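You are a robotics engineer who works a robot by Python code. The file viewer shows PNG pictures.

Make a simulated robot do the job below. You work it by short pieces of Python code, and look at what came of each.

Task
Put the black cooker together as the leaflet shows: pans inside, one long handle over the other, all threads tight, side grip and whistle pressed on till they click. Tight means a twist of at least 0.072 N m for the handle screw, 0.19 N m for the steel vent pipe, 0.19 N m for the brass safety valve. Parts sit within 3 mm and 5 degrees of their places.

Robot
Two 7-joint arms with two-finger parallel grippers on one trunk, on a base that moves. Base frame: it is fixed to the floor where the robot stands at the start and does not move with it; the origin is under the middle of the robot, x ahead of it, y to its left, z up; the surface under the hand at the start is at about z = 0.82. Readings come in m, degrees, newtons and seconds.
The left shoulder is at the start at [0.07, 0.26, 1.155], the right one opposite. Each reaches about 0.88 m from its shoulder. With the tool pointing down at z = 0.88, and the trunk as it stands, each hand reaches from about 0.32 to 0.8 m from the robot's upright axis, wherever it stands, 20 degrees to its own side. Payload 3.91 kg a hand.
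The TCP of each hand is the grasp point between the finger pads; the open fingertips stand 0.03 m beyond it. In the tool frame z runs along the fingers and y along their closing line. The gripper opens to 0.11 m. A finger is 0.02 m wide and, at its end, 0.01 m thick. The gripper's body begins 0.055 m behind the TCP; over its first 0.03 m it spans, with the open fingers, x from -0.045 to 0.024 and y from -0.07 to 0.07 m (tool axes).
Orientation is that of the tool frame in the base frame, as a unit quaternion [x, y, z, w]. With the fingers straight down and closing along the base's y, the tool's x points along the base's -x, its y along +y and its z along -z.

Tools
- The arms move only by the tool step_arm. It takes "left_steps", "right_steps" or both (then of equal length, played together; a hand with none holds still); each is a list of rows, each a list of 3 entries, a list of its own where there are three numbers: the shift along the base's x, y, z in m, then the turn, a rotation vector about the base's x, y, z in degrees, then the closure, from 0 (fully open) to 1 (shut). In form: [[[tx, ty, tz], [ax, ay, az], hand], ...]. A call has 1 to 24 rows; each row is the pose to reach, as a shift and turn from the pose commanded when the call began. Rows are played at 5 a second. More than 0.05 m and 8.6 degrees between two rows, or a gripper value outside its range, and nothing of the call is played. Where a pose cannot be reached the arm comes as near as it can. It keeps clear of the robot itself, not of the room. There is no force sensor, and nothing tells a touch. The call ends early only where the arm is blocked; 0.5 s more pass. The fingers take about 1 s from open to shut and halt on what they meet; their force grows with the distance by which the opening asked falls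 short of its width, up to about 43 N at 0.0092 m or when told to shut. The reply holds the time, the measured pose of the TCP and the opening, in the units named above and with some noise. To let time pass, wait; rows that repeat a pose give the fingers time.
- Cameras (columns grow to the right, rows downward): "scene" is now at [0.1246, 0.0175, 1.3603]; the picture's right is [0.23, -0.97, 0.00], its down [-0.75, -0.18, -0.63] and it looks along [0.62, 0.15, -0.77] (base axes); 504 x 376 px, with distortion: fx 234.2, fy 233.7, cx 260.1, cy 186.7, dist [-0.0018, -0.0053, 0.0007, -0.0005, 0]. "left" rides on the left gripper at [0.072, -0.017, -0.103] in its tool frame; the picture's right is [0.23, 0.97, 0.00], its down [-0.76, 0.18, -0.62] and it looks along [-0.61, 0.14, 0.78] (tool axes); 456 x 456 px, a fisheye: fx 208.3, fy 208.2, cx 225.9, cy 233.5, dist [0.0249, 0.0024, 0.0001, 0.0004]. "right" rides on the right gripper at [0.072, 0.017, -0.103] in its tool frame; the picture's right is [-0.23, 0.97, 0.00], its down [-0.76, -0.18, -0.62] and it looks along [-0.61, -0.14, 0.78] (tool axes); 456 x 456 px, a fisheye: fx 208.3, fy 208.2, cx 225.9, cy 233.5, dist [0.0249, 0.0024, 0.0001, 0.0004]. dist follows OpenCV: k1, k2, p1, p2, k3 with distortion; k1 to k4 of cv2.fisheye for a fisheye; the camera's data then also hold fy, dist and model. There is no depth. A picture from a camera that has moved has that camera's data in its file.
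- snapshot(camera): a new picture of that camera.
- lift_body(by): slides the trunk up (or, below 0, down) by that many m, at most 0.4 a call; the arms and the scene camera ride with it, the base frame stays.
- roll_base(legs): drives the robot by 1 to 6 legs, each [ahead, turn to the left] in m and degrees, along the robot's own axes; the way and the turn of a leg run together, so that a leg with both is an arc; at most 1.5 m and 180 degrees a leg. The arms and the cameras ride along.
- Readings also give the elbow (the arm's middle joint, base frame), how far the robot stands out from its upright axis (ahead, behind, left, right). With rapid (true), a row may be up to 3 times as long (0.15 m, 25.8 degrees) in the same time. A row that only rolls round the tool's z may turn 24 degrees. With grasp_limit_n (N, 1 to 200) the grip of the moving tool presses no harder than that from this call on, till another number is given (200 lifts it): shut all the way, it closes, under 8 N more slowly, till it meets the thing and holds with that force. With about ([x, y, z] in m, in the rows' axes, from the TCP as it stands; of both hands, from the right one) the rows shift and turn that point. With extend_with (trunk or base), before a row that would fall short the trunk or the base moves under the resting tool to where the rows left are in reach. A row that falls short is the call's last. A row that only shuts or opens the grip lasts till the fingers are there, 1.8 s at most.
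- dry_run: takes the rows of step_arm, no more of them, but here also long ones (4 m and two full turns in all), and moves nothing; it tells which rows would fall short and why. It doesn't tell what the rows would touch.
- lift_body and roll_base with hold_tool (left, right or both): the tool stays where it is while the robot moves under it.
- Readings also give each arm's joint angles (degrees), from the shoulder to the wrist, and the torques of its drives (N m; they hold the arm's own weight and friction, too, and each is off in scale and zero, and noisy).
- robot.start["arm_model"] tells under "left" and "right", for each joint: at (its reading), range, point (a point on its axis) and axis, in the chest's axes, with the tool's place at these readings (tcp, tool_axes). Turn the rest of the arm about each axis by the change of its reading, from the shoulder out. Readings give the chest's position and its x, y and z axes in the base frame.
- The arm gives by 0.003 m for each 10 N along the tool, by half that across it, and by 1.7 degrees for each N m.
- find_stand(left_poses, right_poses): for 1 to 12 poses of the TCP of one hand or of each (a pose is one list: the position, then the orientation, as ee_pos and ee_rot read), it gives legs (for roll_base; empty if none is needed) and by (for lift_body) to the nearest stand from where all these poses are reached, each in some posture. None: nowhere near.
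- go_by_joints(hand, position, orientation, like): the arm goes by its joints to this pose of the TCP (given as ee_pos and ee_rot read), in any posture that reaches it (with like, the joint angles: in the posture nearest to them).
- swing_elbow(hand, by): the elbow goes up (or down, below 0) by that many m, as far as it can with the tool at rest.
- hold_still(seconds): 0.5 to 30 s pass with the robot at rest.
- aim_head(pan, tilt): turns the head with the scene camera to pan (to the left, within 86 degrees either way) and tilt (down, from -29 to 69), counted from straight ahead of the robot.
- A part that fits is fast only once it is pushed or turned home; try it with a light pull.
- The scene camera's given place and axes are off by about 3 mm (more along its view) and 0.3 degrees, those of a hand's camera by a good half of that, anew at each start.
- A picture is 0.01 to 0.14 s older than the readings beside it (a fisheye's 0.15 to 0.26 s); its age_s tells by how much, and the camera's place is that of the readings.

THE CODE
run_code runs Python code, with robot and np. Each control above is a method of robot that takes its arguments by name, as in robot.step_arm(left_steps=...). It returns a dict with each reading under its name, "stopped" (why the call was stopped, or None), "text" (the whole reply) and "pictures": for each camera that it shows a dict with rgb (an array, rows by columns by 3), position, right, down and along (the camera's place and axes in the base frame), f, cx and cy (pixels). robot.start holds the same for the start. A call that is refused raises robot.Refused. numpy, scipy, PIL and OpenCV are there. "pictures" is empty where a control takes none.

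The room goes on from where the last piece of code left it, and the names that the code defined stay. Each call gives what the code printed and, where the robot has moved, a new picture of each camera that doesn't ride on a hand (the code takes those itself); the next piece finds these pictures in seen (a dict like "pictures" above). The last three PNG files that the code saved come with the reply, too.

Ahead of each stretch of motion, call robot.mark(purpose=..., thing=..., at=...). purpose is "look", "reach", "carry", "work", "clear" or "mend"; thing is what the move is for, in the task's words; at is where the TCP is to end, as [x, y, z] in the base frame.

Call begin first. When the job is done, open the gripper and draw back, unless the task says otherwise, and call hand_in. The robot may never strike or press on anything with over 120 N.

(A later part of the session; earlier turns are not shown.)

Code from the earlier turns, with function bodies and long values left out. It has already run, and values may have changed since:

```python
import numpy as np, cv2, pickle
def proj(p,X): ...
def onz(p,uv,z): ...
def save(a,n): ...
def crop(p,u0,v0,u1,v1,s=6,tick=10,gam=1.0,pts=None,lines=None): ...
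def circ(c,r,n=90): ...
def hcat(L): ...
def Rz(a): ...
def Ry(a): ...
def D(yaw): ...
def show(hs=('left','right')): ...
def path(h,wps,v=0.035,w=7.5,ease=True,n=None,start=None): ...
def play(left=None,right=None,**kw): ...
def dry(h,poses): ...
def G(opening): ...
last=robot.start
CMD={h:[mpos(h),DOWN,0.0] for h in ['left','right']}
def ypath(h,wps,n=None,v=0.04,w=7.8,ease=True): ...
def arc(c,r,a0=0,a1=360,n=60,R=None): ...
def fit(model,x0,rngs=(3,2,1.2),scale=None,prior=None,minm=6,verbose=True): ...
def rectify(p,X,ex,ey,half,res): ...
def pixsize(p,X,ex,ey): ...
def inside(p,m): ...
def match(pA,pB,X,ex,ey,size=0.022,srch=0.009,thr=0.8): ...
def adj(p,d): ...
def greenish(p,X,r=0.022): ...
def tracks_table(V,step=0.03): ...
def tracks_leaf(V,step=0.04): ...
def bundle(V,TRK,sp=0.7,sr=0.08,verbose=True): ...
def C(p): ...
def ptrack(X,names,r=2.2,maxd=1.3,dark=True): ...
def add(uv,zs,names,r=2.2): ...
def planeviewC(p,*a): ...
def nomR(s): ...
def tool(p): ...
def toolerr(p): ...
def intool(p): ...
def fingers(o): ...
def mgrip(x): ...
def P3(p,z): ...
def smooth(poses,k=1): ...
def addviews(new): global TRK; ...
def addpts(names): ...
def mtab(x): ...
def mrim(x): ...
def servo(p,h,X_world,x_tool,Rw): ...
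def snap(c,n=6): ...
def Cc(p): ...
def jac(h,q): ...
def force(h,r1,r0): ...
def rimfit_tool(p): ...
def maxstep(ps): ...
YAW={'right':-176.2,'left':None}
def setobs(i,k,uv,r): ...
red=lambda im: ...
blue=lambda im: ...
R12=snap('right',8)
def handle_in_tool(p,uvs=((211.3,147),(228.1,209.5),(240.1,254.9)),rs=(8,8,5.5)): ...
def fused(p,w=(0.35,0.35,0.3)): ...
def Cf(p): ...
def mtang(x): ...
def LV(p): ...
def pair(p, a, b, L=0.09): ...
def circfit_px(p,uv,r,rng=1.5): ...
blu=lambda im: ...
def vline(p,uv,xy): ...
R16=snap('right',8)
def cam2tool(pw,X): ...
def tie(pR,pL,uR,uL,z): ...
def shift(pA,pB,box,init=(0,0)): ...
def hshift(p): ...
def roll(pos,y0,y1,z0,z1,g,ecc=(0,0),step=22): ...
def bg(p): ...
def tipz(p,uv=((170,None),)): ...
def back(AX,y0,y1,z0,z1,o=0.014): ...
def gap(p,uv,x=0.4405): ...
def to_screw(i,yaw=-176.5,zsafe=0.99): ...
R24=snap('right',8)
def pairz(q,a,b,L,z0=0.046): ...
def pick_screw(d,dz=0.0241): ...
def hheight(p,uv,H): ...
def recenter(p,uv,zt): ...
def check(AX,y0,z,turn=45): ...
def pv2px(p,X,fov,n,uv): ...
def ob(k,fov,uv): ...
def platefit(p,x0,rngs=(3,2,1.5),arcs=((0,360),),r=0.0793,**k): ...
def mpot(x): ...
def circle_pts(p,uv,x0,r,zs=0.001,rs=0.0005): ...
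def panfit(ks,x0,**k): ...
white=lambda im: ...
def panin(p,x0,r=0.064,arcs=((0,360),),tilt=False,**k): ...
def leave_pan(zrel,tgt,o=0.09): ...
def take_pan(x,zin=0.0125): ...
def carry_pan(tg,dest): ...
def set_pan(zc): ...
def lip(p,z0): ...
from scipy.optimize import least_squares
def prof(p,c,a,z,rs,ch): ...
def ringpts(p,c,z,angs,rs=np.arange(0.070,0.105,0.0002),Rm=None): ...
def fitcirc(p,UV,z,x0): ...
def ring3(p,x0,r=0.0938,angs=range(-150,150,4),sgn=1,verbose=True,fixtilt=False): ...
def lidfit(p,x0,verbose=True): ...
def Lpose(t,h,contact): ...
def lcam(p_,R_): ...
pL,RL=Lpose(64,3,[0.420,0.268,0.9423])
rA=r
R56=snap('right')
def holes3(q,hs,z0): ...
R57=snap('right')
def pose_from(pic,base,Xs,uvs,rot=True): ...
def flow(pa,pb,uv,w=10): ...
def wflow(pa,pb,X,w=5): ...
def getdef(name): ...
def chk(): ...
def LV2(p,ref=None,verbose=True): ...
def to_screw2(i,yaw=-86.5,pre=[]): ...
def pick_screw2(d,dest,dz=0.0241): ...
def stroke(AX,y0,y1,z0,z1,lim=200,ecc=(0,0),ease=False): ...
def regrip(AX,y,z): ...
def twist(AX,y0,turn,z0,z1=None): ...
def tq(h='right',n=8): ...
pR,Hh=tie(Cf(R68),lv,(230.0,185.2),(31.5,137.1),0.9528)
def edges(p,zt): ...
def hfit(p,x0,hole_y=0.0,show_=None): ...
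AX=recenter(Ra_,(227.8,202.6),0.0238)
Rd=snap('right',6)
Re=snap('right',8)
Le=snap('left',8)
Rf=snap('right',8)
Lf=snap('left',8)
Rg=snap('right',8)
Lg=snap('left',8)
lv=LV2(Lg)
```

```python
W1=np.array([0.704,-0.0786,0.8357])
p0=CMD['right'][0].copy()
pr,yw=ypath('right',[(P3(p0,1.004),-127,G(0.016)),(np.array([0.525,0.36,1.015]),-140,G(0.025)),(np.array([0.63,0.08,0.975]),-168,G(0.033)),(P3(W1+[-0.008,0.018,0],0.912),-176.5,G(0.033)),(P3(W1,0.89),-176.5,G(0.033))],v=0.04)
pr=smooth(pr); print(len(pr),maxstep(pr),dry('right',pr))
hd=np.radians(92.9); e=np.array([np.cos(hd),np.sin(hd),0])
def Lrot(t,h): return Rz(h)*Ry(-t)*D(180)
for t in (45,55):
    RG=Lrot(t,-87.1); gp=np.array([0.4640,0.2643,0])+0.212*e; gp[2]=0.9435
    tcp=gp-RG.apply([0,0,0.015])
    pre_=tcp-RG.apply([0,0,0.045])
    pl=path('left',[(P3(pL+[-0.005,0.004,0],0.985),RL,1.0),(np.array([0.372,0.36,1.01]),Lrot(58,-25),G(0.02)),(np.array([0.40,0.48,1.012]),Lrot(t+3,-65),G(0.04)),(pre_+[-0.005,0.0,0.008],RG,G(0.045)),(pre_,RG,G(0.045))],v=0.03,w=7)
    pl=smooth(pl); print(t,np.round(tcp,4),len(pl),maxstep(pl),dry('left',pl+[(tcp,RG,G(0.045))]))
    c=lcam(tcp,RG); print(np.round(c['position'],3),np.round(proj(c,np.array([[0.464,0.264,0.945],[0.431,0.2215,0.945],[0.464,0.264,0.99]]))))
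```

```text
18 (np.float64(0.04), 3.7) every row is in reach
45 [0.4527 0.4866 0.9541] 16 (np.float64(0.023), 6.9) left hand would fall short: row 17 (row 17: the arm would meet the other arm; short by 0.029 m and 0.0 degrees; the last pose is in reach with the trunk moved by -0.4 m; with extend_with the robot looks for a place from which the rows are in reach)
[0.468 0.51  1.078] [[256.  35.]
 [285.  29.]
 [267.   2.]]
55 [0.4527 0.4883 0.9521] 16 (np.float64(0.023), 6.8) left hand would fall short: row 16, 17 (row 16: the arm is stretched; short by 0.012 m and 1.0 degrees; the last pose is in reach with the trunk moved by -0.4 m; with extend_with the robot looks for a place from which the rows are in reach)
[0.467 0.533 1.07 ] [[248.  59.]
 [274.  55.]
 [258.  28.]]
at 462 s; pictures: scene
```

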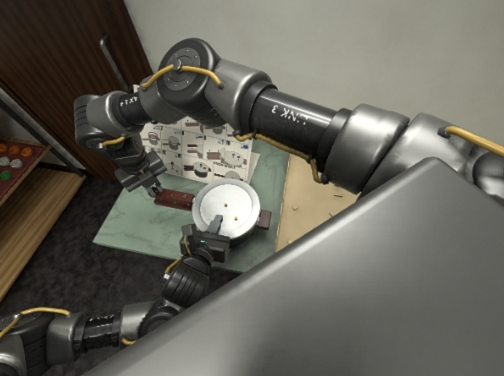

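```python
ct=np.array([0.4640+0.087*np.cos(np.radians(141)),0.2643+0.087*np.sin(np.radians(141)),0.9407])
pL2,RL2=Lpose(67,3,ct); print(np.round(pL2,4),np.round(lcam(pL2,RL2)['position'],3))
# first contact was found 1.9 mm below the nominal pose
pl=path('left',[(P3(pL+[-0.001,0.002,0],0.973),RL,1.0),(pL2+[0.002,-0.006,0.012],RL2,1.0),(pL2+[0,0,0.003],RL2,1.0)],n=len(pr)-7)
pl=[tuple(CMD['left'])]*3+smooth(pl,1)+[(pL2+[0,0,dz],RL2,1.0) for dz in (0.001,-0.001,-0.0025,-0.0038)]
d_=dry('left',pl); print(len(pl),maxstep(pl),d_); print(np.round([p[0] for p in pl],4))
if d_=='every row is in reach':
    robot.mark(purpose='reach',thing='blue washer',at=P3(W1,0.862).tolist())
    r=play(right=pr,left=pl); YAW['right']=yw; show(['right','left']); print(force('left',r,rA))
    R72=snap('right',8); L72=snap('left',8)
    save(crop(R72,180,140,280,230,10,gam=0.8),'a.png'); save(crop(L72,60,60,400,290,4.5,gam=1.0),'b.png')
```

```text
[0.3727 0.3178 0.9616] [0.304 0.33  1.068]
18 (np.float64(0.008), 0.5) every row is in reach
[[0.3975 0.2668 0.9597]
 [0.3975 0.2668 0.9597]
 [0.3975 0.2668 0.9597]
 [0.3972 0.2673 0.9631]
 [0.3963 0.269  0.9687]
 [0.3943 0.273  0.9722]
 [0.3913 0.2791 0.9731]
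 [0.3879 0.2858 0.9732]
 [0.3844 0.2926 0.9733]
 [0.381  0.2993 0.9734]
 [0.3777 0.306  0.9733]
 [0.375  0.3117 0.9716]
 [0.3735 0.3155 0.968 ]
 [0.3727 0.3178 0.9646]
 [0.3727 0.3178 0.9626]
 [0.3727 0.3178 0.9606]
 [0.3727 0.3178 0.9591]
 [0.3727 0.3178 0.9578]]
right pos [ 0.706  -0.0788  0.8887] err(mm) [ 2.  -0.2 -1.3] rerr [-0.23 -0.01 -0.06] yaw -176.6 open 0.0325
   q [76.3, 72.6, -121.3, 100.7, -46.8, -11.5, -22.5] tq [12.17, 5.74, 5.11, 0.72, 0.09, 0.04, 0.28]
left pos [0.3715 0.3165 0.9617] err(mm) [-1.2 -1.3  3.9] rerr [ 0.28 -0.56 -0.08] yaw -177.7 open 0.0003
   q [43.6, 23.1, -117.9, 115.0, 55.4, -42.4, -150.0] tq [11.44, 1.6, 3.54, 4.68, 0.27, 0.01, 0.12]
   t 465.7 stopped None chest [0.0853, 0.0362, 1.3655] base [0.0864, 0.0341, 46.4]
[-3.2  2.2 -4.2]
at 466 s; pictures: scene, a.png, b.png
```

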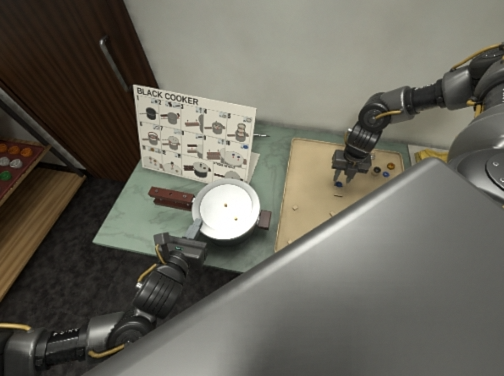

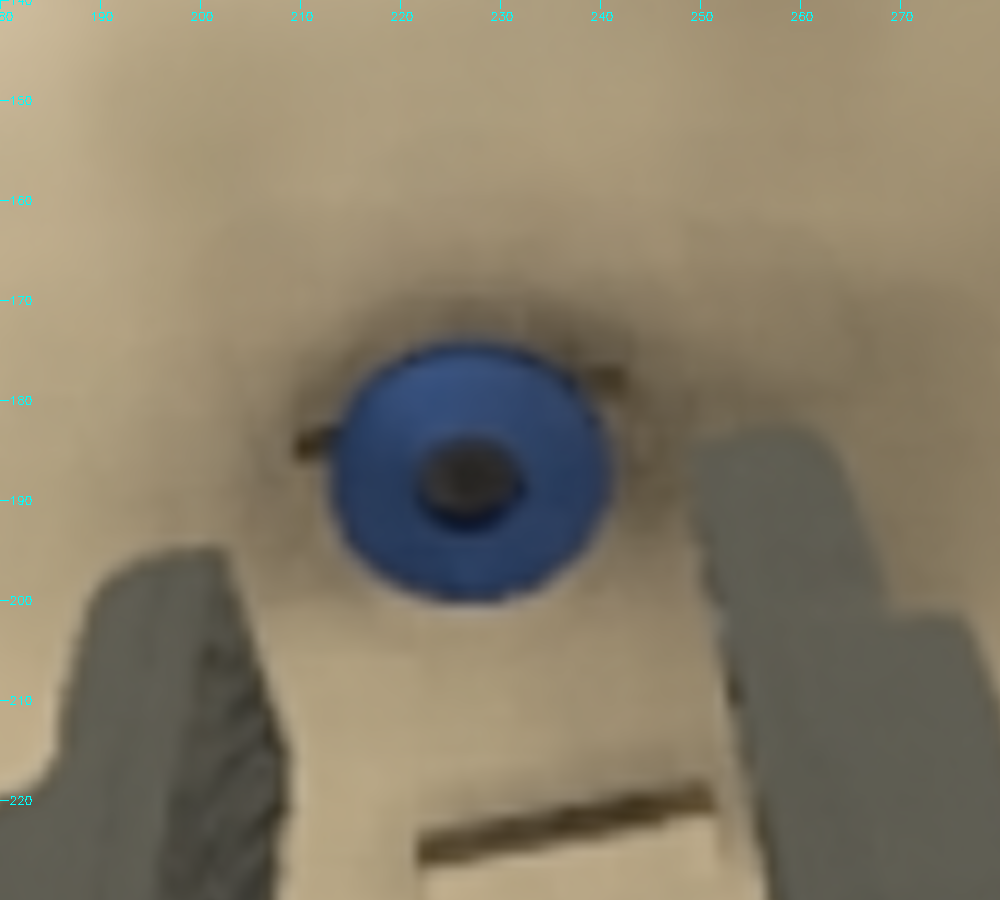

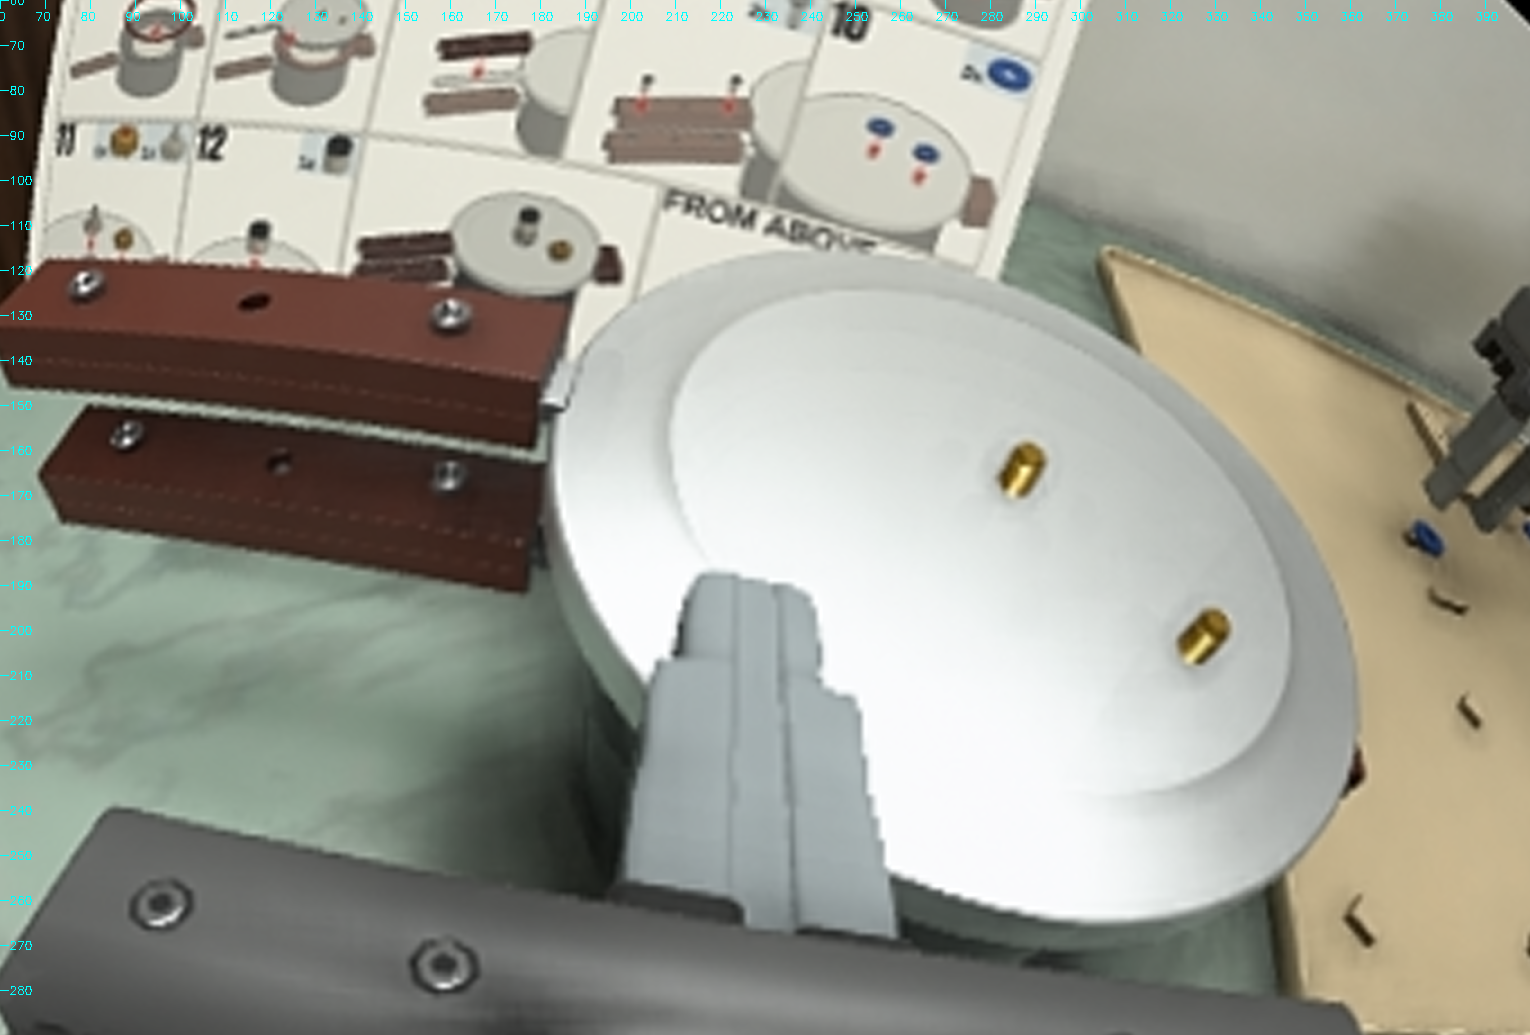

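```python
def bluec(p,uv,r):
    im=p['rgb'].astype(float); ch=(im[...,2]-im[...,0])/(im.sum(2)+1)*3
    return ch
def wfit(views,x0,ro=0.012,ri=0.0045,fixr=False):
    def model(x):
        out=[]
        for v in views:
            a=np.degrees(np.arctan2(*(x[:2]-v['position'][:2])[::-1]))  # far side: top edge is the outline
            out.append((v,)+arc(x[:3],x[3],a-85,a+85,30)+(dict(fn=blu,sign=1,ref=x[:3]),))
            out.append((v,)+arc(x[:3]-[0,0,x[4]],x[3],a+110,a+250,24)+(dict(fn=blu,sign=1,ref=x[:3]-[0,0,x[4]]),))
        return out
    return fit(model,np.array(x0,float),rngs=(3,2,1.2),minm=2)
for nm in ('R72','R34','R33','R12','R11'):
    v=Cf(globals()[nm]); 
    def model(x):
        a=np.degrees(np.arctan2(*(x[:2]-v['position'][:2])[::-1])); c=np.r_[x[:2],0.8355]
        return [(v,)+arc(c,x[2],a-95,a+95,30),(v,)+arc(c-[0,0,0.003],x[2],a+110,a+250,24)]
    x=fit(model,np.r_[W1[:2],0.0118],rngs=(4,2,1.2),minm=3,verbose=False); print(nm,np.round(x,4),np.round(v['position'],3))
q=intool(R72)
def wtool(q,x0,z,th=0.003,r=None):
    def model(x):
        a=np.degrees(np.arctan2(*(x[:2]-q['position'][:2])[::-1])); c=np.r_[x[:2],z]; rr=r or x[2]
        return [(q,)+arc(c,rr,a-95,a+95,30),(q,)+arc(c+[0,0,th],rr,a+110,a+250,24)]
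    x=fit(model,np.array(x0,float),rngs=(3,2,1.2),minm=3); return x,[m[1] for m in model(x)]
xw,Ls=wtool(q,[-0.002,0,0.0118],0.0538); print(np.round(xw,4))
save(crop(q,205,165,250,210,18,gam=0.7,lines=Ls+[circ(np.r_[xw[:2],0.0538],0.0045)]),'a.png')
v56=Cf(R56); v57=Cf(R57)
for v in (v56,v57,Cf(R12),Cf(R16),Cf(R24)):
    def model(x):
        a=np.degrees(np.arctan2(*(x[:2]-v['position'][:2])[::-1])); c=np.r_[x[:2],0.829]
        return [(v,)+arc(c,x[2],a-95,a+95,30),(v,)+arc(c-[0,0,0.003],x[2],a+110,a+250,24)]
    print(np.round(fit(model,np.array([0.7984,-0.2516,0.0118]),rngs=(4,2,1.2),minm=3,verbose=False),4))
```

```text
R72 [ 0.7022 -0.0775  0.012 ] [ 0.78  -0.089  0.996]
R34 [ 0.702  -0.08    0.0113] [0.756 0.025 0.974]
R33 [ 0.7018 -0.0784  0.0119] [0.758 0.025 1.011]
R12 [ 0.7018 -0.0764  0.0111] [ 0.777 -0.159  0.969]
R11 [ 0.7033 -0.0788  0.012 ] [ 0.775 -0.162  1.082]
30/30:-0.01~0.11 22/24:0.02~0.21
[-0.0029 -0.0011  0.012 ]
[ 0.798  -0.2511  0.012 ]
[ 0.7983 -0.2509  0.0121]
[ 0.7982 -0.2518  0.012 ]
[ 0.7978 -0.2512  0.0119]
[ 0.7971 -0.2507  0.0119]
at 466 s; pictures: a.png
```

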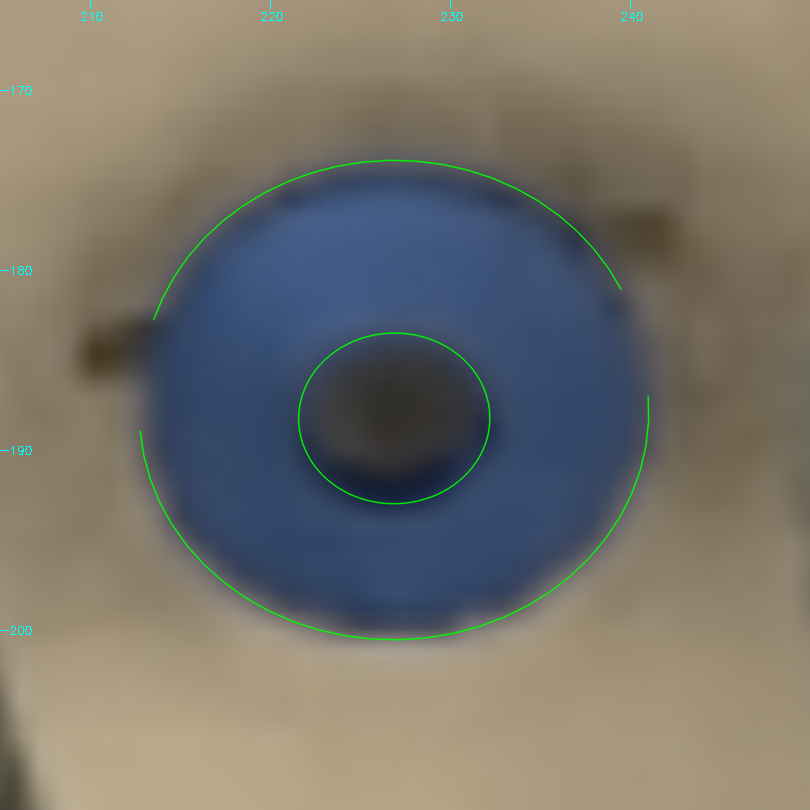

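```python
Rw=CMD['right'][1]
gw=CMD['right'][0]+Rw.apply([xw[0],xw[1],0.0276]); print(gw)
r0=last
play(right=path('right',[(P3(gw,0.875),Rw,G(0.032)),(gw,Rw,G(0.031))],n=5)); print(force('right',last,r0))
play(right=[(gw,Rw,G(0.0195))]); show(['right'])
robot.mark(purpose='carry',thing='blue washer',at=[0.464,0.2643,0.972])
play(right=[(P3(gw+[-0.0,0.0,0],0.868),Rw,G(0.0195)),(P3(gw+[-0.002,0.003,0],0.882),Rw,G(0.0195)),(P3(gw+[-0.008,0.012,0],0.90),Rw,G(0.0195))]); show(['right'])
R73=snap('right',8); q=intool(R73)
save(crop(q,195,170,260,230,14,gam=0.7,lines=[circ([0,0,0.0262],0.012),circ([0,0,0.0262],0.0045)]),'a.png')
```

```text
[ 0.70106775 -0.07766407  0.8624    ]
[ 0.  -1.   2.4]
right pos [ 0.7018 -0.0786  0.8626] err(mm) [ 0.7 -0.9  0.2] rerr [-0.23 -0.01 -0.06] yaw -176.6 open 0.0297
   q [71.9, 70.0, -121.7, 97.6, -42.1, -11.9, -23.0] tq [12.16, 5.09, 5.02, 1.4, 0.34, 0.36, 0.29]
   t 468.5 stopped None chest [0.0854, 0.0359, 1.3655] base [0.0865, 0.0341, 46.4]
right pos [ 0.6924 -0.0652  0.8985] err(mm) [-0.7  0.5 -1.5] rerr [-0.11 -0.   -0.06] yaw -176.6 open 0.023
   q [76.5, 72.4, -119.4, 104.3, -49.4, -13.5, -19.2] tq [11.47, 4.58, 5.1, 0.37, 0.26, 0.22, 0.19]
   t 469.7 stopped None chest [0.0855, 0.036, 1.3655] base [0.0865, 0.0341, 46.4]
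at 470 s; pictures: scene, a.png
```

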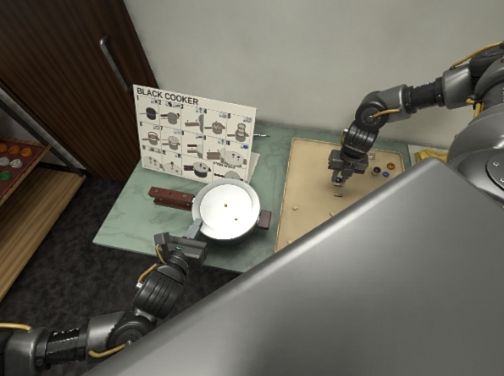

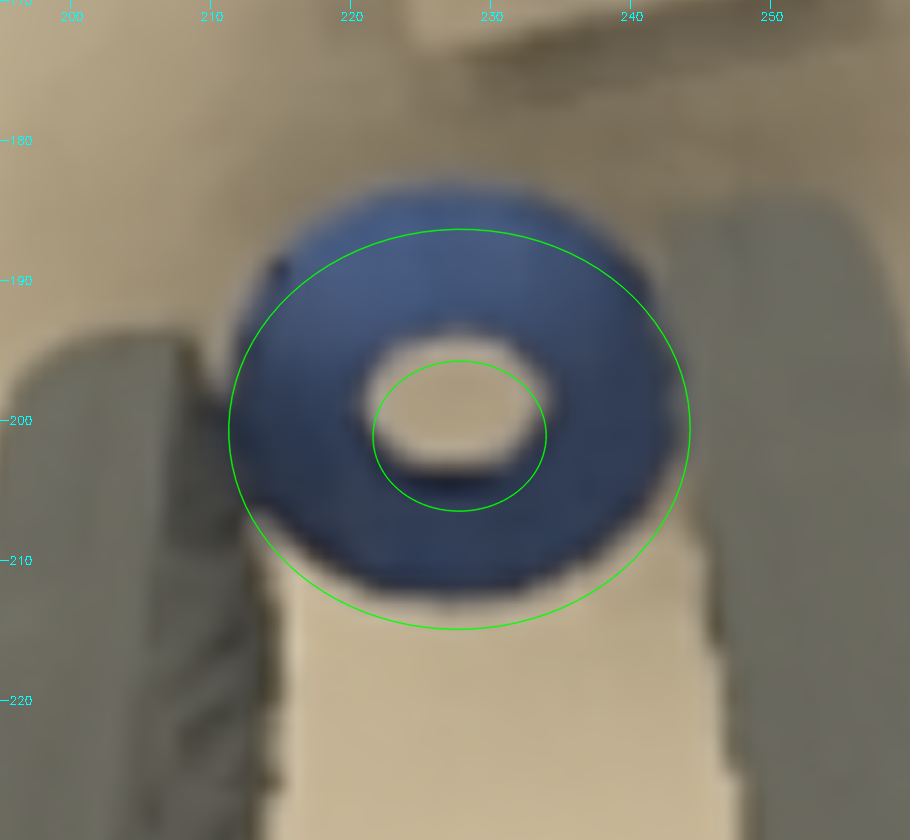

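```python
gwz=G(0.0195)
SC=np.array([0.4645,0.2640,0.9526])
hvS=P3(SC+[-0.0008,0,0],0.990)
pr=smooth(path('right',[(np.array([0.62,0.055,0.975]),Rw,gwz),(np.array([0.52,0.2,1.002]),Rw,gwz),(P3(hvS+[0.006,-0.007,0],0.999),Rw,gwz),(hvS,Rw,gwz)],v=0.036)); print(len(pr),maxstep(pr)); d_=dry('right',pr); print(d_)
if d_=='every row is in reach':
    play(right=pr); show(['right','left'])
    R74=snap('right',8); L74=snap('left',8)
    save(hcat([crop(R74,200,172,255,222,14,gam=0.7),crop(L74,265,130,320,180,14,gam=0.8)]),'a.png')
    save(crop(L72,272,150,342,215,14,gam=0.8),'b.png')
```

```text
14 (np.float64(0.034), 0.0)
every row is in reach
right pos [0.4629 0.2644 0.9897] err(mm) [-0.8  0.4 -0.3] rerr [-0.23 -0.01 -0.06] yaw -176.6 open 0.023
   q [89.1, 15.1, -112.9, 112.3, -68.8, -9.4, 48.4] tq [20.51, 1.26, 6.66, 0.72, 0.25, 0.06, 0.17]
left pos [0.3717 0.3167 0.9616] err(mm) [-1.  -1.1  3.8] rerr [ 0.22 -0.63  0.02] yaw -177.4 open 0.0003
   q [43.7, 23.1, -117.7, 115.5, 55.6, -42.9, -150.4] tq [12.01, 1.49, 3.47, 4.43, 0.08, -0.03, 0.15]
   t 473.0 stopped None chest [0.084, 0.0353, 1.3611] base [0.0864, 0.0341, 46.4]
at 473 s; pictures: scene, a.png, b.png
```

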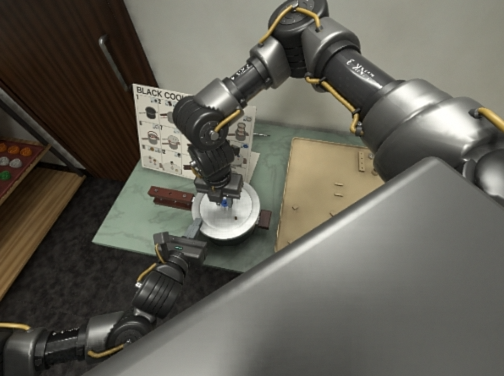

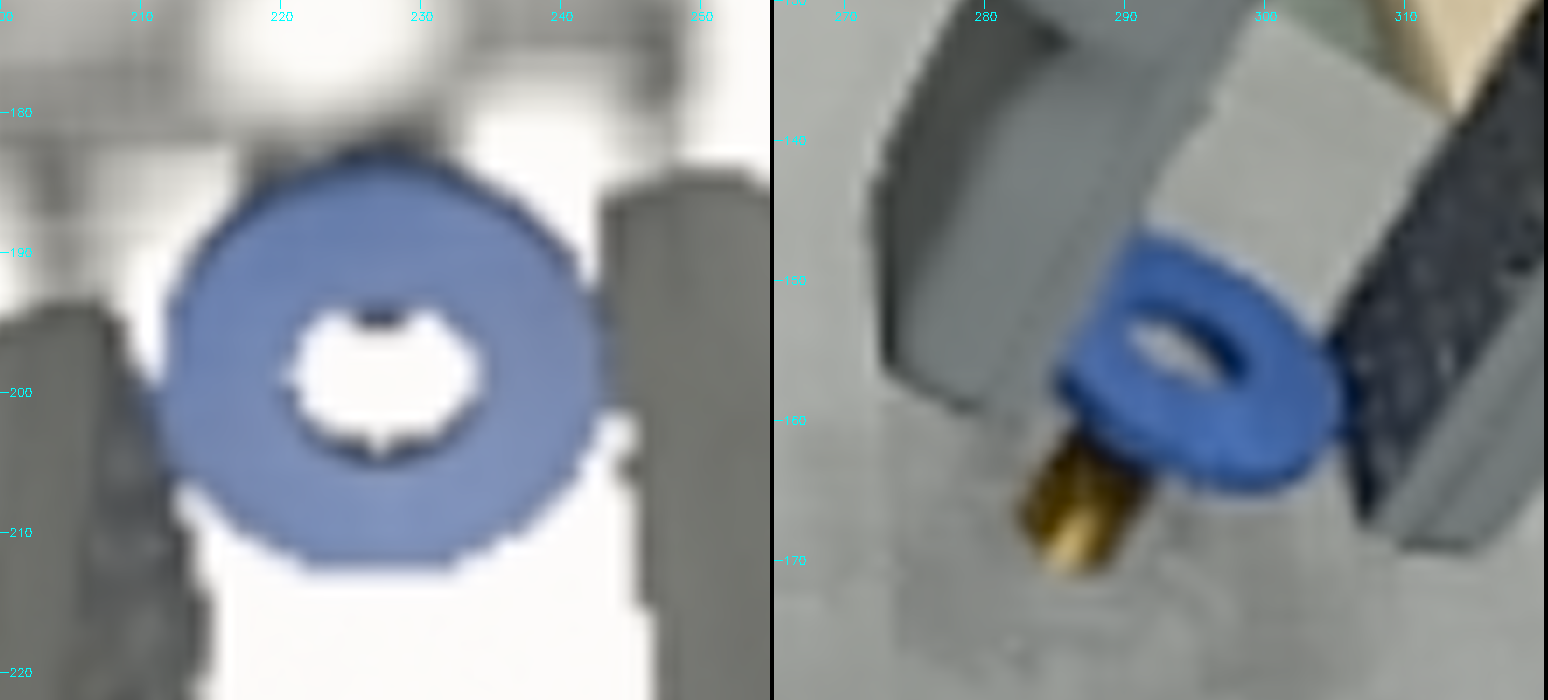

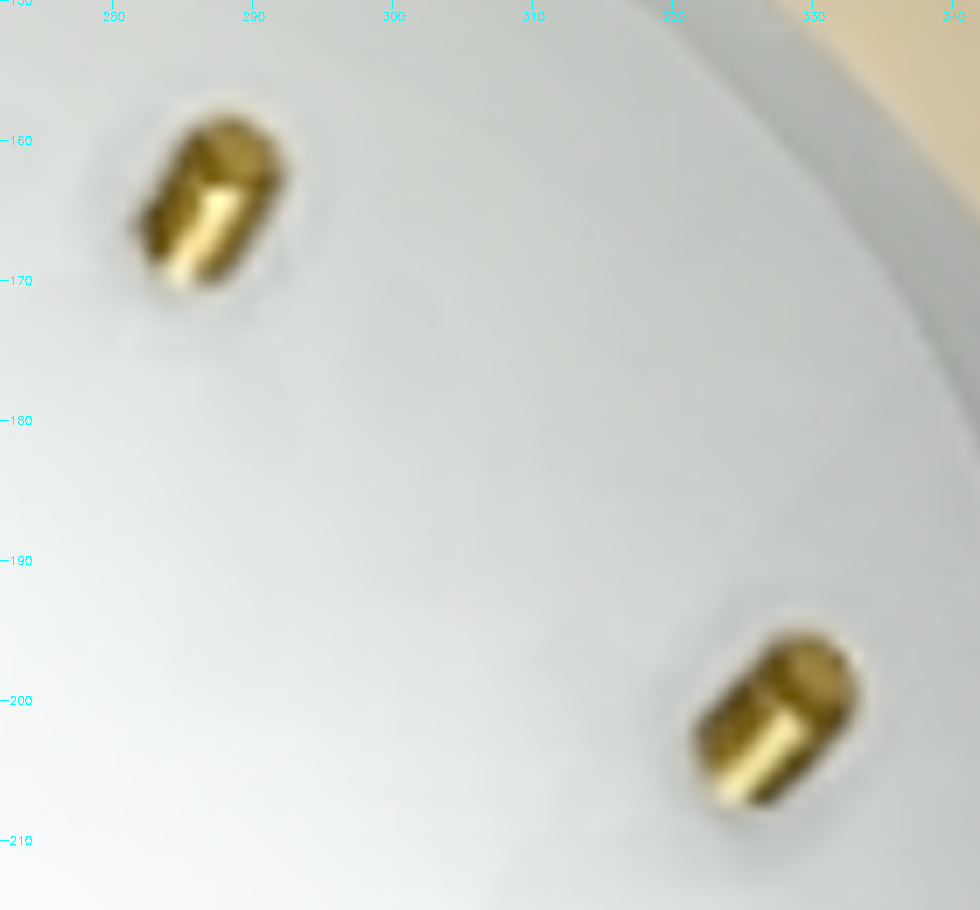

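```python
q=intool(R74)
xl,Ls=lidfit(q,[0.001,0,0.0478,0,0]); print('lid in tool',np.round(xl[:3]*1e3,2),np.round(xl[3:],2))
for z in (0.026,0.027,0.028): print('washer',(onz(q,(227.3,199.7),z)*1e3).round(2))
print('stud far edge',(onz(q,(227.0,195.8),xl[2]-0.0103)*1e3).round(2))
# left view calibration on the lid (frame: lid centre at SC)
ang=np.radians(92.9+138.9); S2=SC+0.0541*np.array([np.cos(ang),np.sin(ang),0]); e=np.array([np.cos(np.radians(92.9)),np.sin(np.radians(92.9)),0])
Xs=[SC,S2,P3(SC,0.9423),P3(S2,0.9423),P3(SC+0.125*e,0.9555),P3(SC+0.215*e,0.9555),P3(SC+0.17*e,0.9528)]
uvs=[(288.6,161.0),(330.0,198.2),(285.6,167.0),(324.9,204.0),(160.0,129.6),(79.0,122.8),(116.4,126.9)]
b=lcam(P3(pL2,0.9612),RL2)
LC72,x,res=pose_from(L72,b,Xs,uvs); print(np.round(x[:3]*1000,2),np.round(x[3:],2),res); LC72.pop('gray',None)
trk=np.array([(160,129.6),(79,122.8),(180,158)],float)
def LV3(p,verbose=True):
    uv=flow(LC72,p,trk,8); d=uv-trk; m=np.median(d,0)
    if verbose: print('shift',np.round(d,2).tolist())
    c=dict(LC72); c['rgb']=p['rgb']; c.pop('gray',None); c['cx']=LC72['cx']+m[0]; c['cy']=LC72['cy']+m[1]; return c
lv=LV3(L74)
for z in (0.9617,0.9627,0.9637): print('left',z,((onz(lv,(294.5,154.8),z)-P3(SC,z))*1e3).round(2))
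```

```text
70/70:0.01~0.26 40/40:-0.00~0.09
lid in tool [1.790e+00 3.000e-02 4.837e+01] [-0.01 -0.19]
washer [ 1.41 -0.05 26.  ]
washer [ 0.86 -0.16 27.  ]
washer [ 0.32 -0.28 28.  ]
stud far edge [-1.74 -0.89 38.07]
[-2.58 -1.34  2.75] [0.1  0.15 0.07] [ 0.31 -0.72  0.58 -0.03 -0.93  0.45 -0.25  0.31  0.25 -0.13 -0.32  0.
  0.33  0.15]
shift [[0.66, 0.09], [0.54, -0.15], [1.01, 0.18]]
left 0.9617 [-1.26 -0.93  0.  ]
left 0.9627 [-2.74 -0.32  0.  ]
left 0.9637 [-4.23  0.28  0.  ]
at 473 s; pictures: none, as the robot has not moved
```

```python
p0=CMD['right'][0].copy(); p1=p0+np.array([0.0017,0.0002,0])
play(right=[(P3(p0+0.7*(p1-p0),0.9885),Rw,gwz),(P3(p1,0.9862),Rw,gwz),(P3(p1,0.9848),Rw,gwz)]); show(['right'])
R75=snap('right',8); L75=snap('left',8); lv=LV3(L75); q=intool(R75)
xl,Ls=lidfit(q,[0.0,0,0.043,0,0]); print('lid in tool',np.round(xl[:3]*1e3,2),np.round(xl[3:],2))
save(hcat([crop(R75,200,172,255,222,14,gam=0.7),crop(lv,265,135,320,185,14,gam=0.8,lines=[circ(P3(SC,0.9423+xl[2]-0.0287),0.0045),circ(P3(SC,0.9423+xl[2]-0.0287),0.012)])]),'a.png')
```

```text
right pos [0.465  0.264  0.9847] err(mm) [-0.4 -0.2 -0.1] rerr [-0.11 -0.   -0.06] yaw -176.6 open 0.023
   q [88.5, 15.2, -113.2, 111.3, -68.4, -9.7, 47.3] tq [20.5, 0.44, 6.4, 0.69, 0.19, 0.07, 0.27]
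   t 474.0 stopped None chest [0.0842, 0.035, 1.3611] base [0.0865, 0.0341, 46.4]
shift [[0.36, 0.13], [0.29, 0.01], [0.66, 0.26]]
70/70:0.00~0.26 40/40:-0.00~0.09
lid in tool [-1.26  0.91 43.71] [ 0.01 -0.18]
at 474 s; pictures: scene, a.png
```

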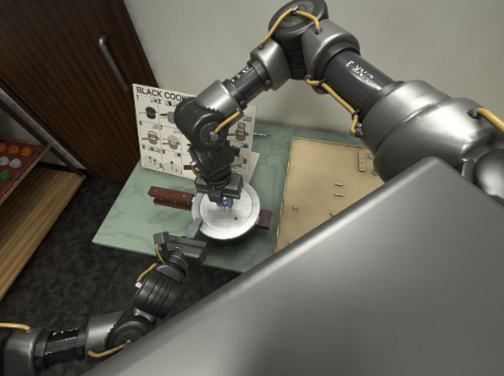

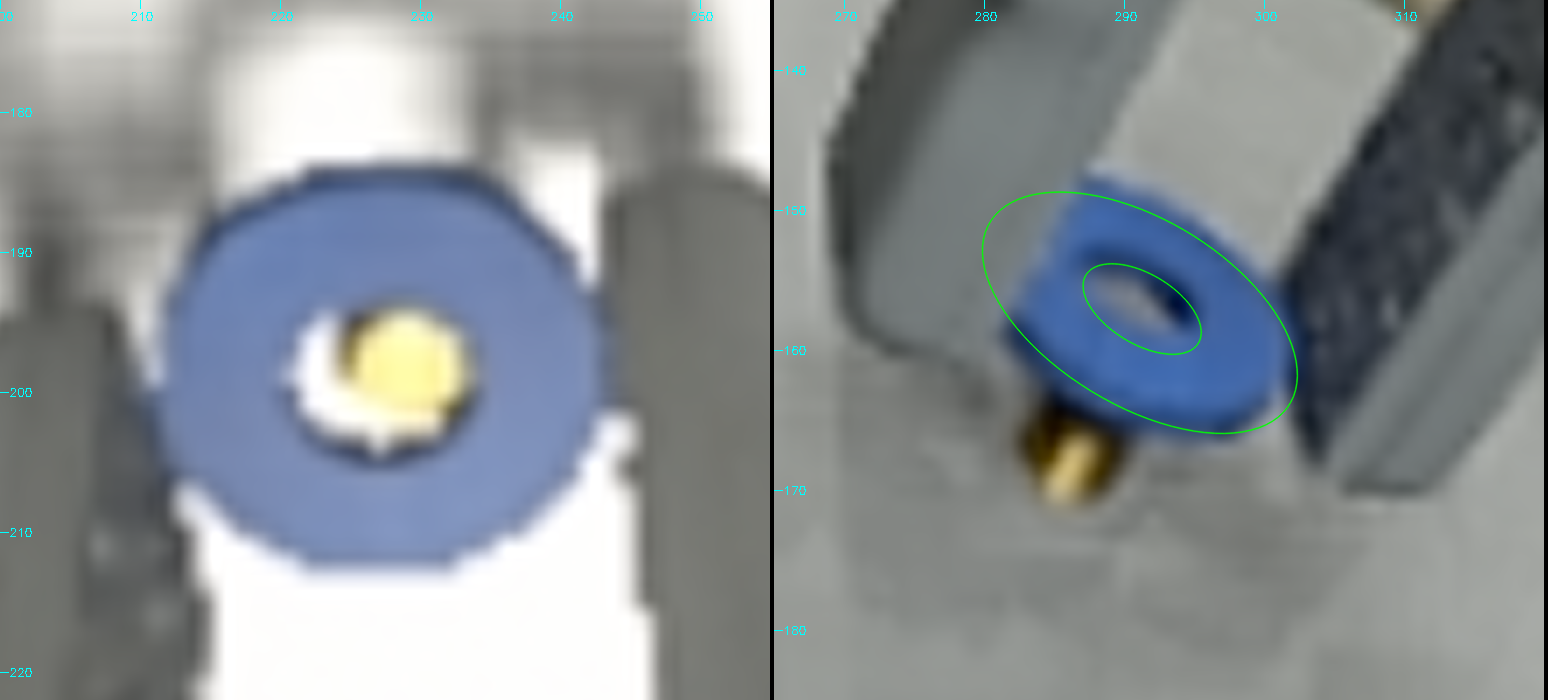

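```python
def joint(q,lv,uR,uL,studT,Sw,Rh):
    """part point seen in both cameras; studT = stud top in tool frame, Sw = same point in the left view's frame"""
    f=lambda X:np.r_[proj(q,np.array([X]))[0]-uR,proj(lv,np.array([Sw+Rh.apply(X-studT)]))[0]-uL]
    s=least_squares(f,studT+[0,0,-0.005]); return s.x,s.fun.round(2)
sT=np.array([xl[0],xl[1],xl[2]-0.0103]); print((sT*1e3).round(2),(onz(q,(229.1,197.9),sT[2])*1e3).round(2))
Xw,res=joint(q,lv,(227.3,199.7),(291.0,156.0),sT,SC,Rw); print((Xw*1e3).round(2),res)
Xw0,res=joint(intool(R74),LV3(L74),(227.3,199.7),(294.5,154.8),np.array([0.00179,0.00003,0.03807]),SC,Rw); print((Xw0*1e3).round(2),res)
```

```text
[-1.26  0.91 33.41] [-1.43  0.78 33.41]
[-0.06  0.   28.41] [ 0.48  0.08 -0.59 -0.26]
shift [[0.66, 0.09], [0.54, -0.15], [1.01, 0.18]]
[-1.000e-01 -2.000e-02  2.849e+01] [ 0.47  0.09 -0.55 -0.24]
at 474 s; pictures: none, as the robot has not moved
```

```python
p2=p1+Rw.apply([-0.0011,0.0009,0])
play(right=[(P3(p2,0.9842),Rw,gwz),(P3(p2,0.9832),Rw,gwz)])
R76=snap('right',6); q=intool(R76)
xl,Ls=lidfit(q,[0.0,0,0.042,0,0],verbose=False); print('lid in tool',np.round(xl[:3]*1e3,2),np.round(xl[3:],2))
off=xl[:2]-np.array([0.00005,-0.0001])
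if np.linalg.norm(off)<0.0008:
    p3=p2+Rw.apply([0.5*off[0],0.5*off[1],0]); zs=0.9832-(xl[2]-0.0315)+0.0005; print(zs)
    r0=last
    play(right=[(P3(p3,z),Rw,gwz) for z in (0.981,0.978,0.9755,zs+0.0005,zs)]); show(['right']); print(force('right',last,r0))
    R76=snap('right',6)
L76=snap('left',6)
save(hcat([crop(R76,200,172,255,222,14,gam=0.7),crop(L76,262,138,317,188,14,gam=0.8)]),'a.png')
```

```text
lid in tool [-0.49  0.44 42.01] [-0.12 -0.18]
0.9731946122976942
right pos [0.4638 0.2647 0.9729] err(mm) [-0.3  1.8 -0.3] rerr [-0.11 -0.   -0.06] yaw -176.6 open 0.023
   q [87.1, 15.0, -113.7, 110.4, -67.9, -10.9, 46.6] tq [20.62, 0.55, 6.45, 0.56, 0.26, 0.07, 0.24]
   t 475.8 stopped None chest [0.0841, 0.035, 1.3611] base [0.0864, 0.0341, 46.4]
[-0.3  0.4  0.5]
at 476 s; pictures: scene, a.png
```

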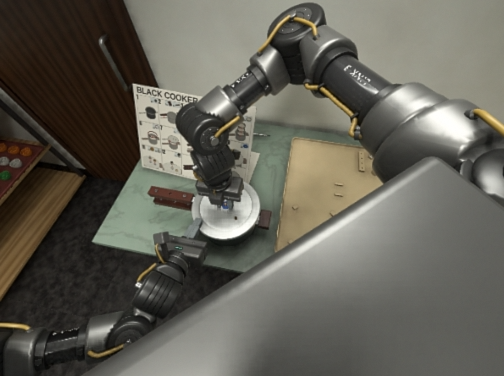

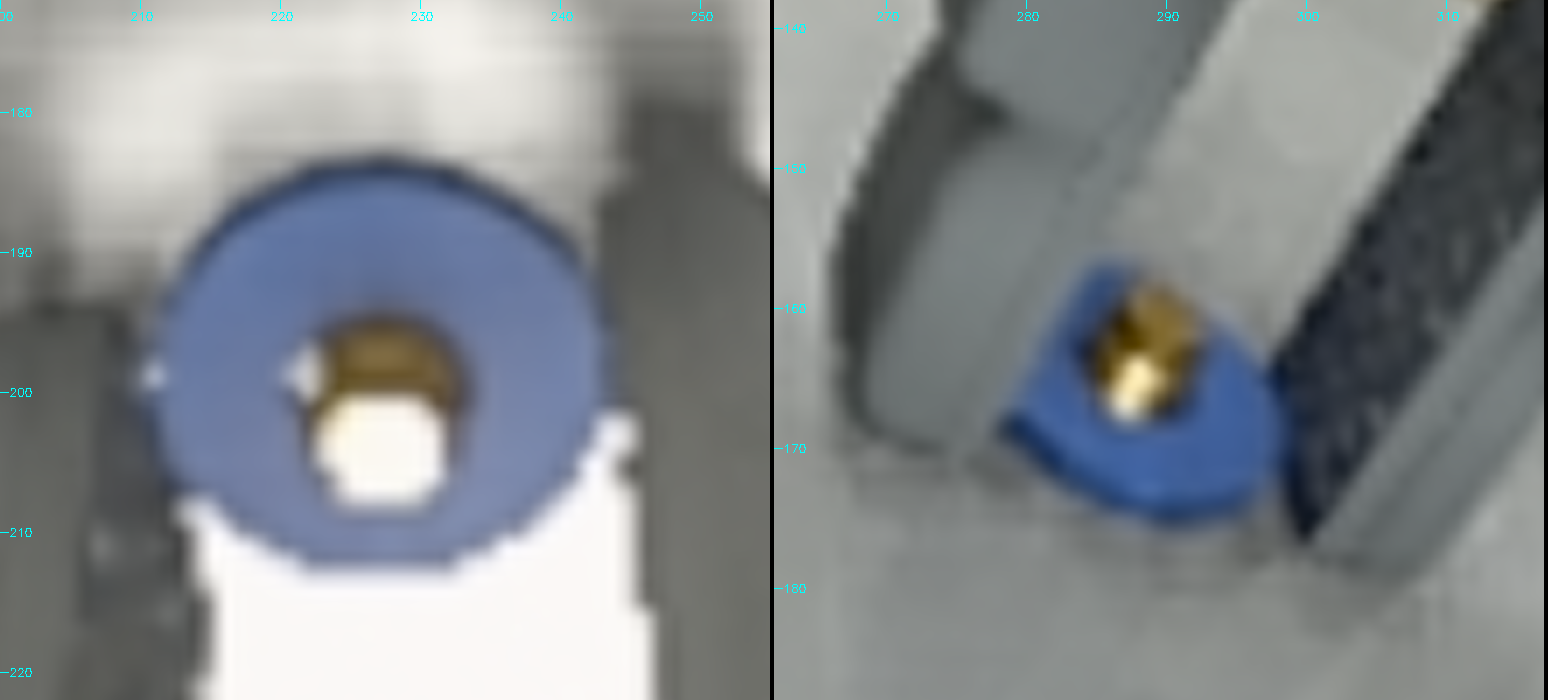

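```python
p0=CMD['right'][0].copy(); SCc=p0.copy()
robot.mark(purpose='clear',thing='blue washer',at=P3(p0,0.995).tolist())
play(right=[(p0,Rw,G(0.031)),(P3(p0,0.976),Rw,G(0.033)),(P3(p0,0.986),Rw,G(0.033))])
W2=np.array([0.7985,-0.2512,0.829])
pr,yw=ypath('right',[(P3(p0+[0.006,-0.008,0],1.0),-178,G(0.033)),(np.array([0.56,0.13,0.995]),-195,G(0.033)),(np.array([0.70,-0.11,0.962]),-220,G(0.033)),(P3(W2+[-0.008,0.008,0],0.918),-233,G(0.033)),(P3(W2,0.89),-233,G(0.033))],v=0.042)
pr=smooth(pr); d_=dry('right',pr); print(len(pr),maxstep(pr),d_)
if d_=='every row is in reach':
    robot.mark(purpose='reach',thing='blue washer',at=P3(W2,0.856).tolist())
    play(right=pr); YAW['right']=yw; show(['right'])
    R77=snap('right',8); L77=snap('left',8)
    save(crop(R77,100,80,360,280,5,gam=0.8),'a.png'); save(crop(L77,262,138,342,218,10,gam=0.8),'b.png')
```

```text
17 (np.float64(0.042), 4.6) every row is in reach
right pos [ 0.7984 -0.2503  0.8894] err(mm) [-0.1  0.9 -0.6] rerr [-0.05  0.15 -0.23] yaw 126.8 open 0.033
   q [75.5, 81.7, -126.6, 74.0, -40.0, 10.3, 7.3] tq [9.04, 7.14, 4.35, -2.15, 0.06, 0.11, 0.27]
   t 481.6 stopped None chest [0.0854, 0.0354, 1.3636] base [0.0864, 0.0341, 46.4]
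at 482 s; pictures: scene, a.png, b.png
```

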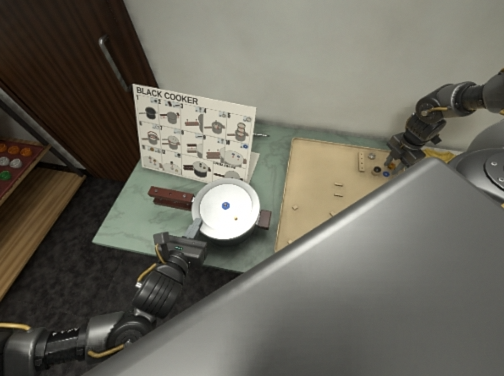

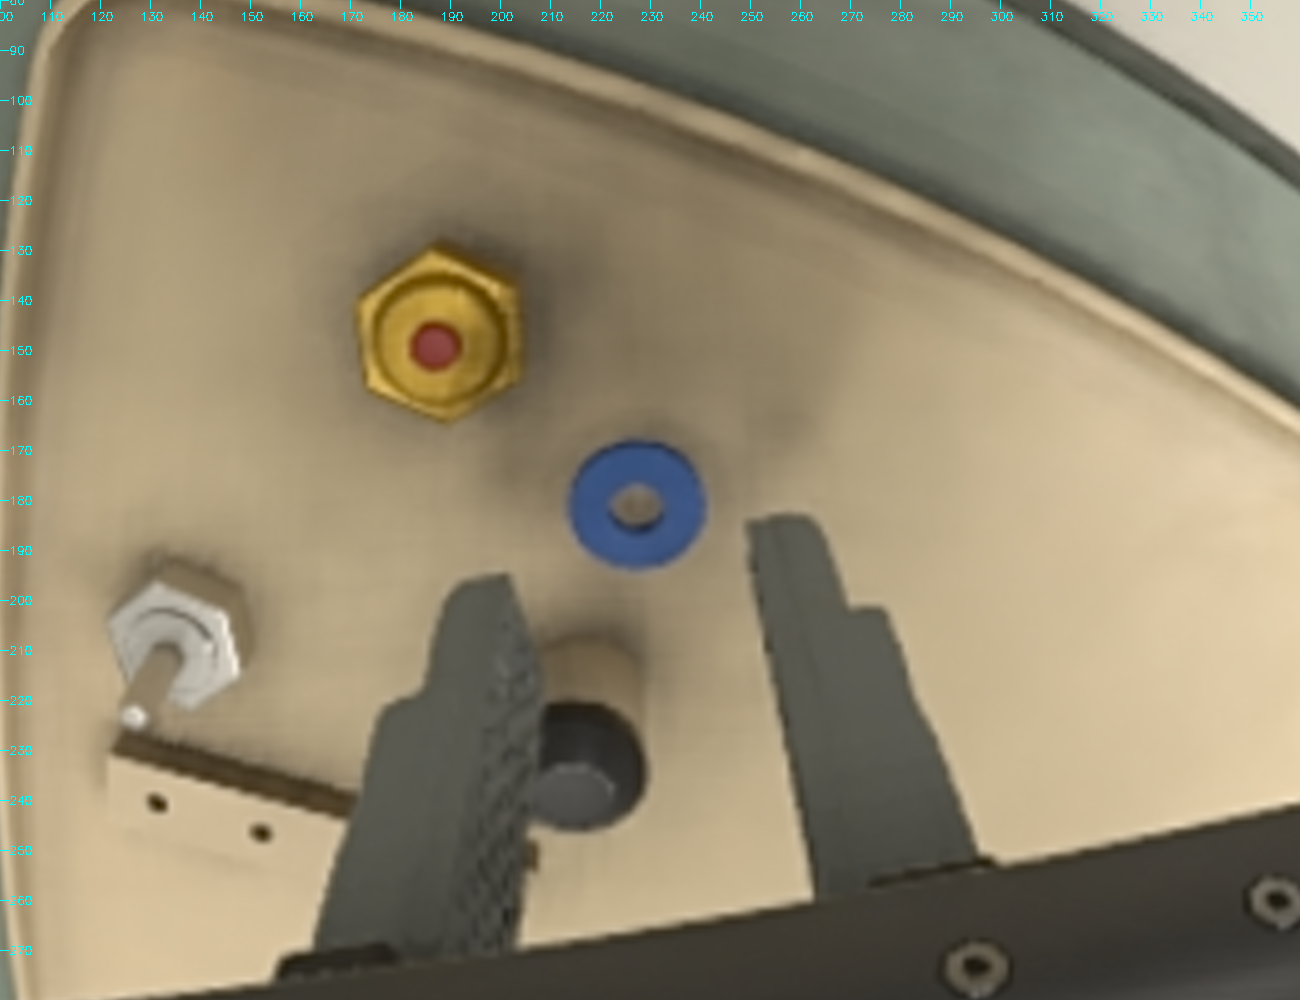

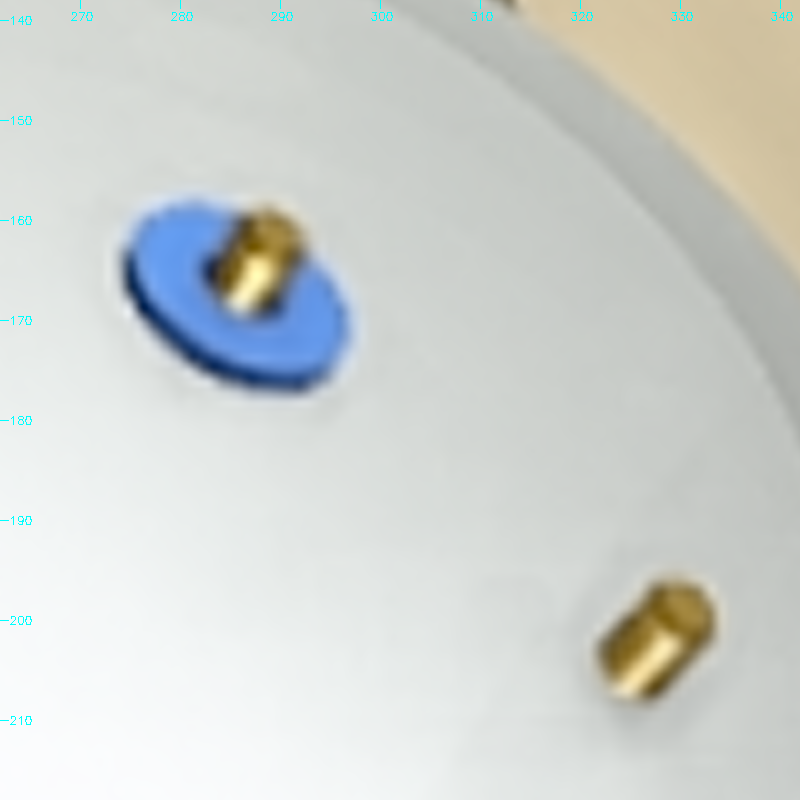

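```python
q=intool(R77); xw,Ls=wtool(q,[0.0,0,0.0118],0.0607,th=0.0025); print(np.round(xw,4))
Rw=CMD['right'][1]
gw=CMD['right'][0]+Rw.apply([xw[0],xw[1],0]); gw[2]=0.8557; print(gw)
r0=last
play(right=[(P3(gw,z),Rw,G(0.031)) for z in (0.885,0.876,0.867,0.861,0.8575,0.8557)]); show(['right']); print(force('right',last,r0))
R78=snap('right',8); q=intool(R78)
for z in (0.026,0.027,0.028): print(z,np.round(wtool(q,[0.0,0,0.0118],z,th=0.0025)[0]*1e3,2))
save(crop(q,190,170,265,230,14,gam=0.7),'a.png')
```

```text
30/30:0.00~0.10 24/24:0.01~0.16
[0.     0.0001 0.012 ]
[ 0.79846098 -0.25128158  0.8557    ]
right pos [ 0.7995 -0.2524  0.8535] err(mm) [ 1.  -1.1 -2.2] rerr [-0.05  0.15 -0.23] yaw 126.8 open 0.0308
   q [67.8, 77.2, -127.2, 69.0, -32.1, 13.2, 10.4] tq [9.67, 9.96, 3.2, -2.73, 0.33, 0.0, 0.23]
   t 483.0 stopped None chest [0.0851, 0.0355, 1.3636] base [0.0864, 0.0341, 46.4]
[ 0.1 -2.   5.3]
30/30:-0.00~0.15 24/24:-0.01~0.31
0.026 [ 0.06 -0.93 11.84]
30/30:-0.00~0.15 24/24:-0.01~0.31
0.027 [-0.49 -1.06 11.94]
30/30:-0.01~0.14 24/24:-0.01~0.31
0.028 [-1.05 -1.18 12.03]
at 483 s; pictures: scene, a.png
```

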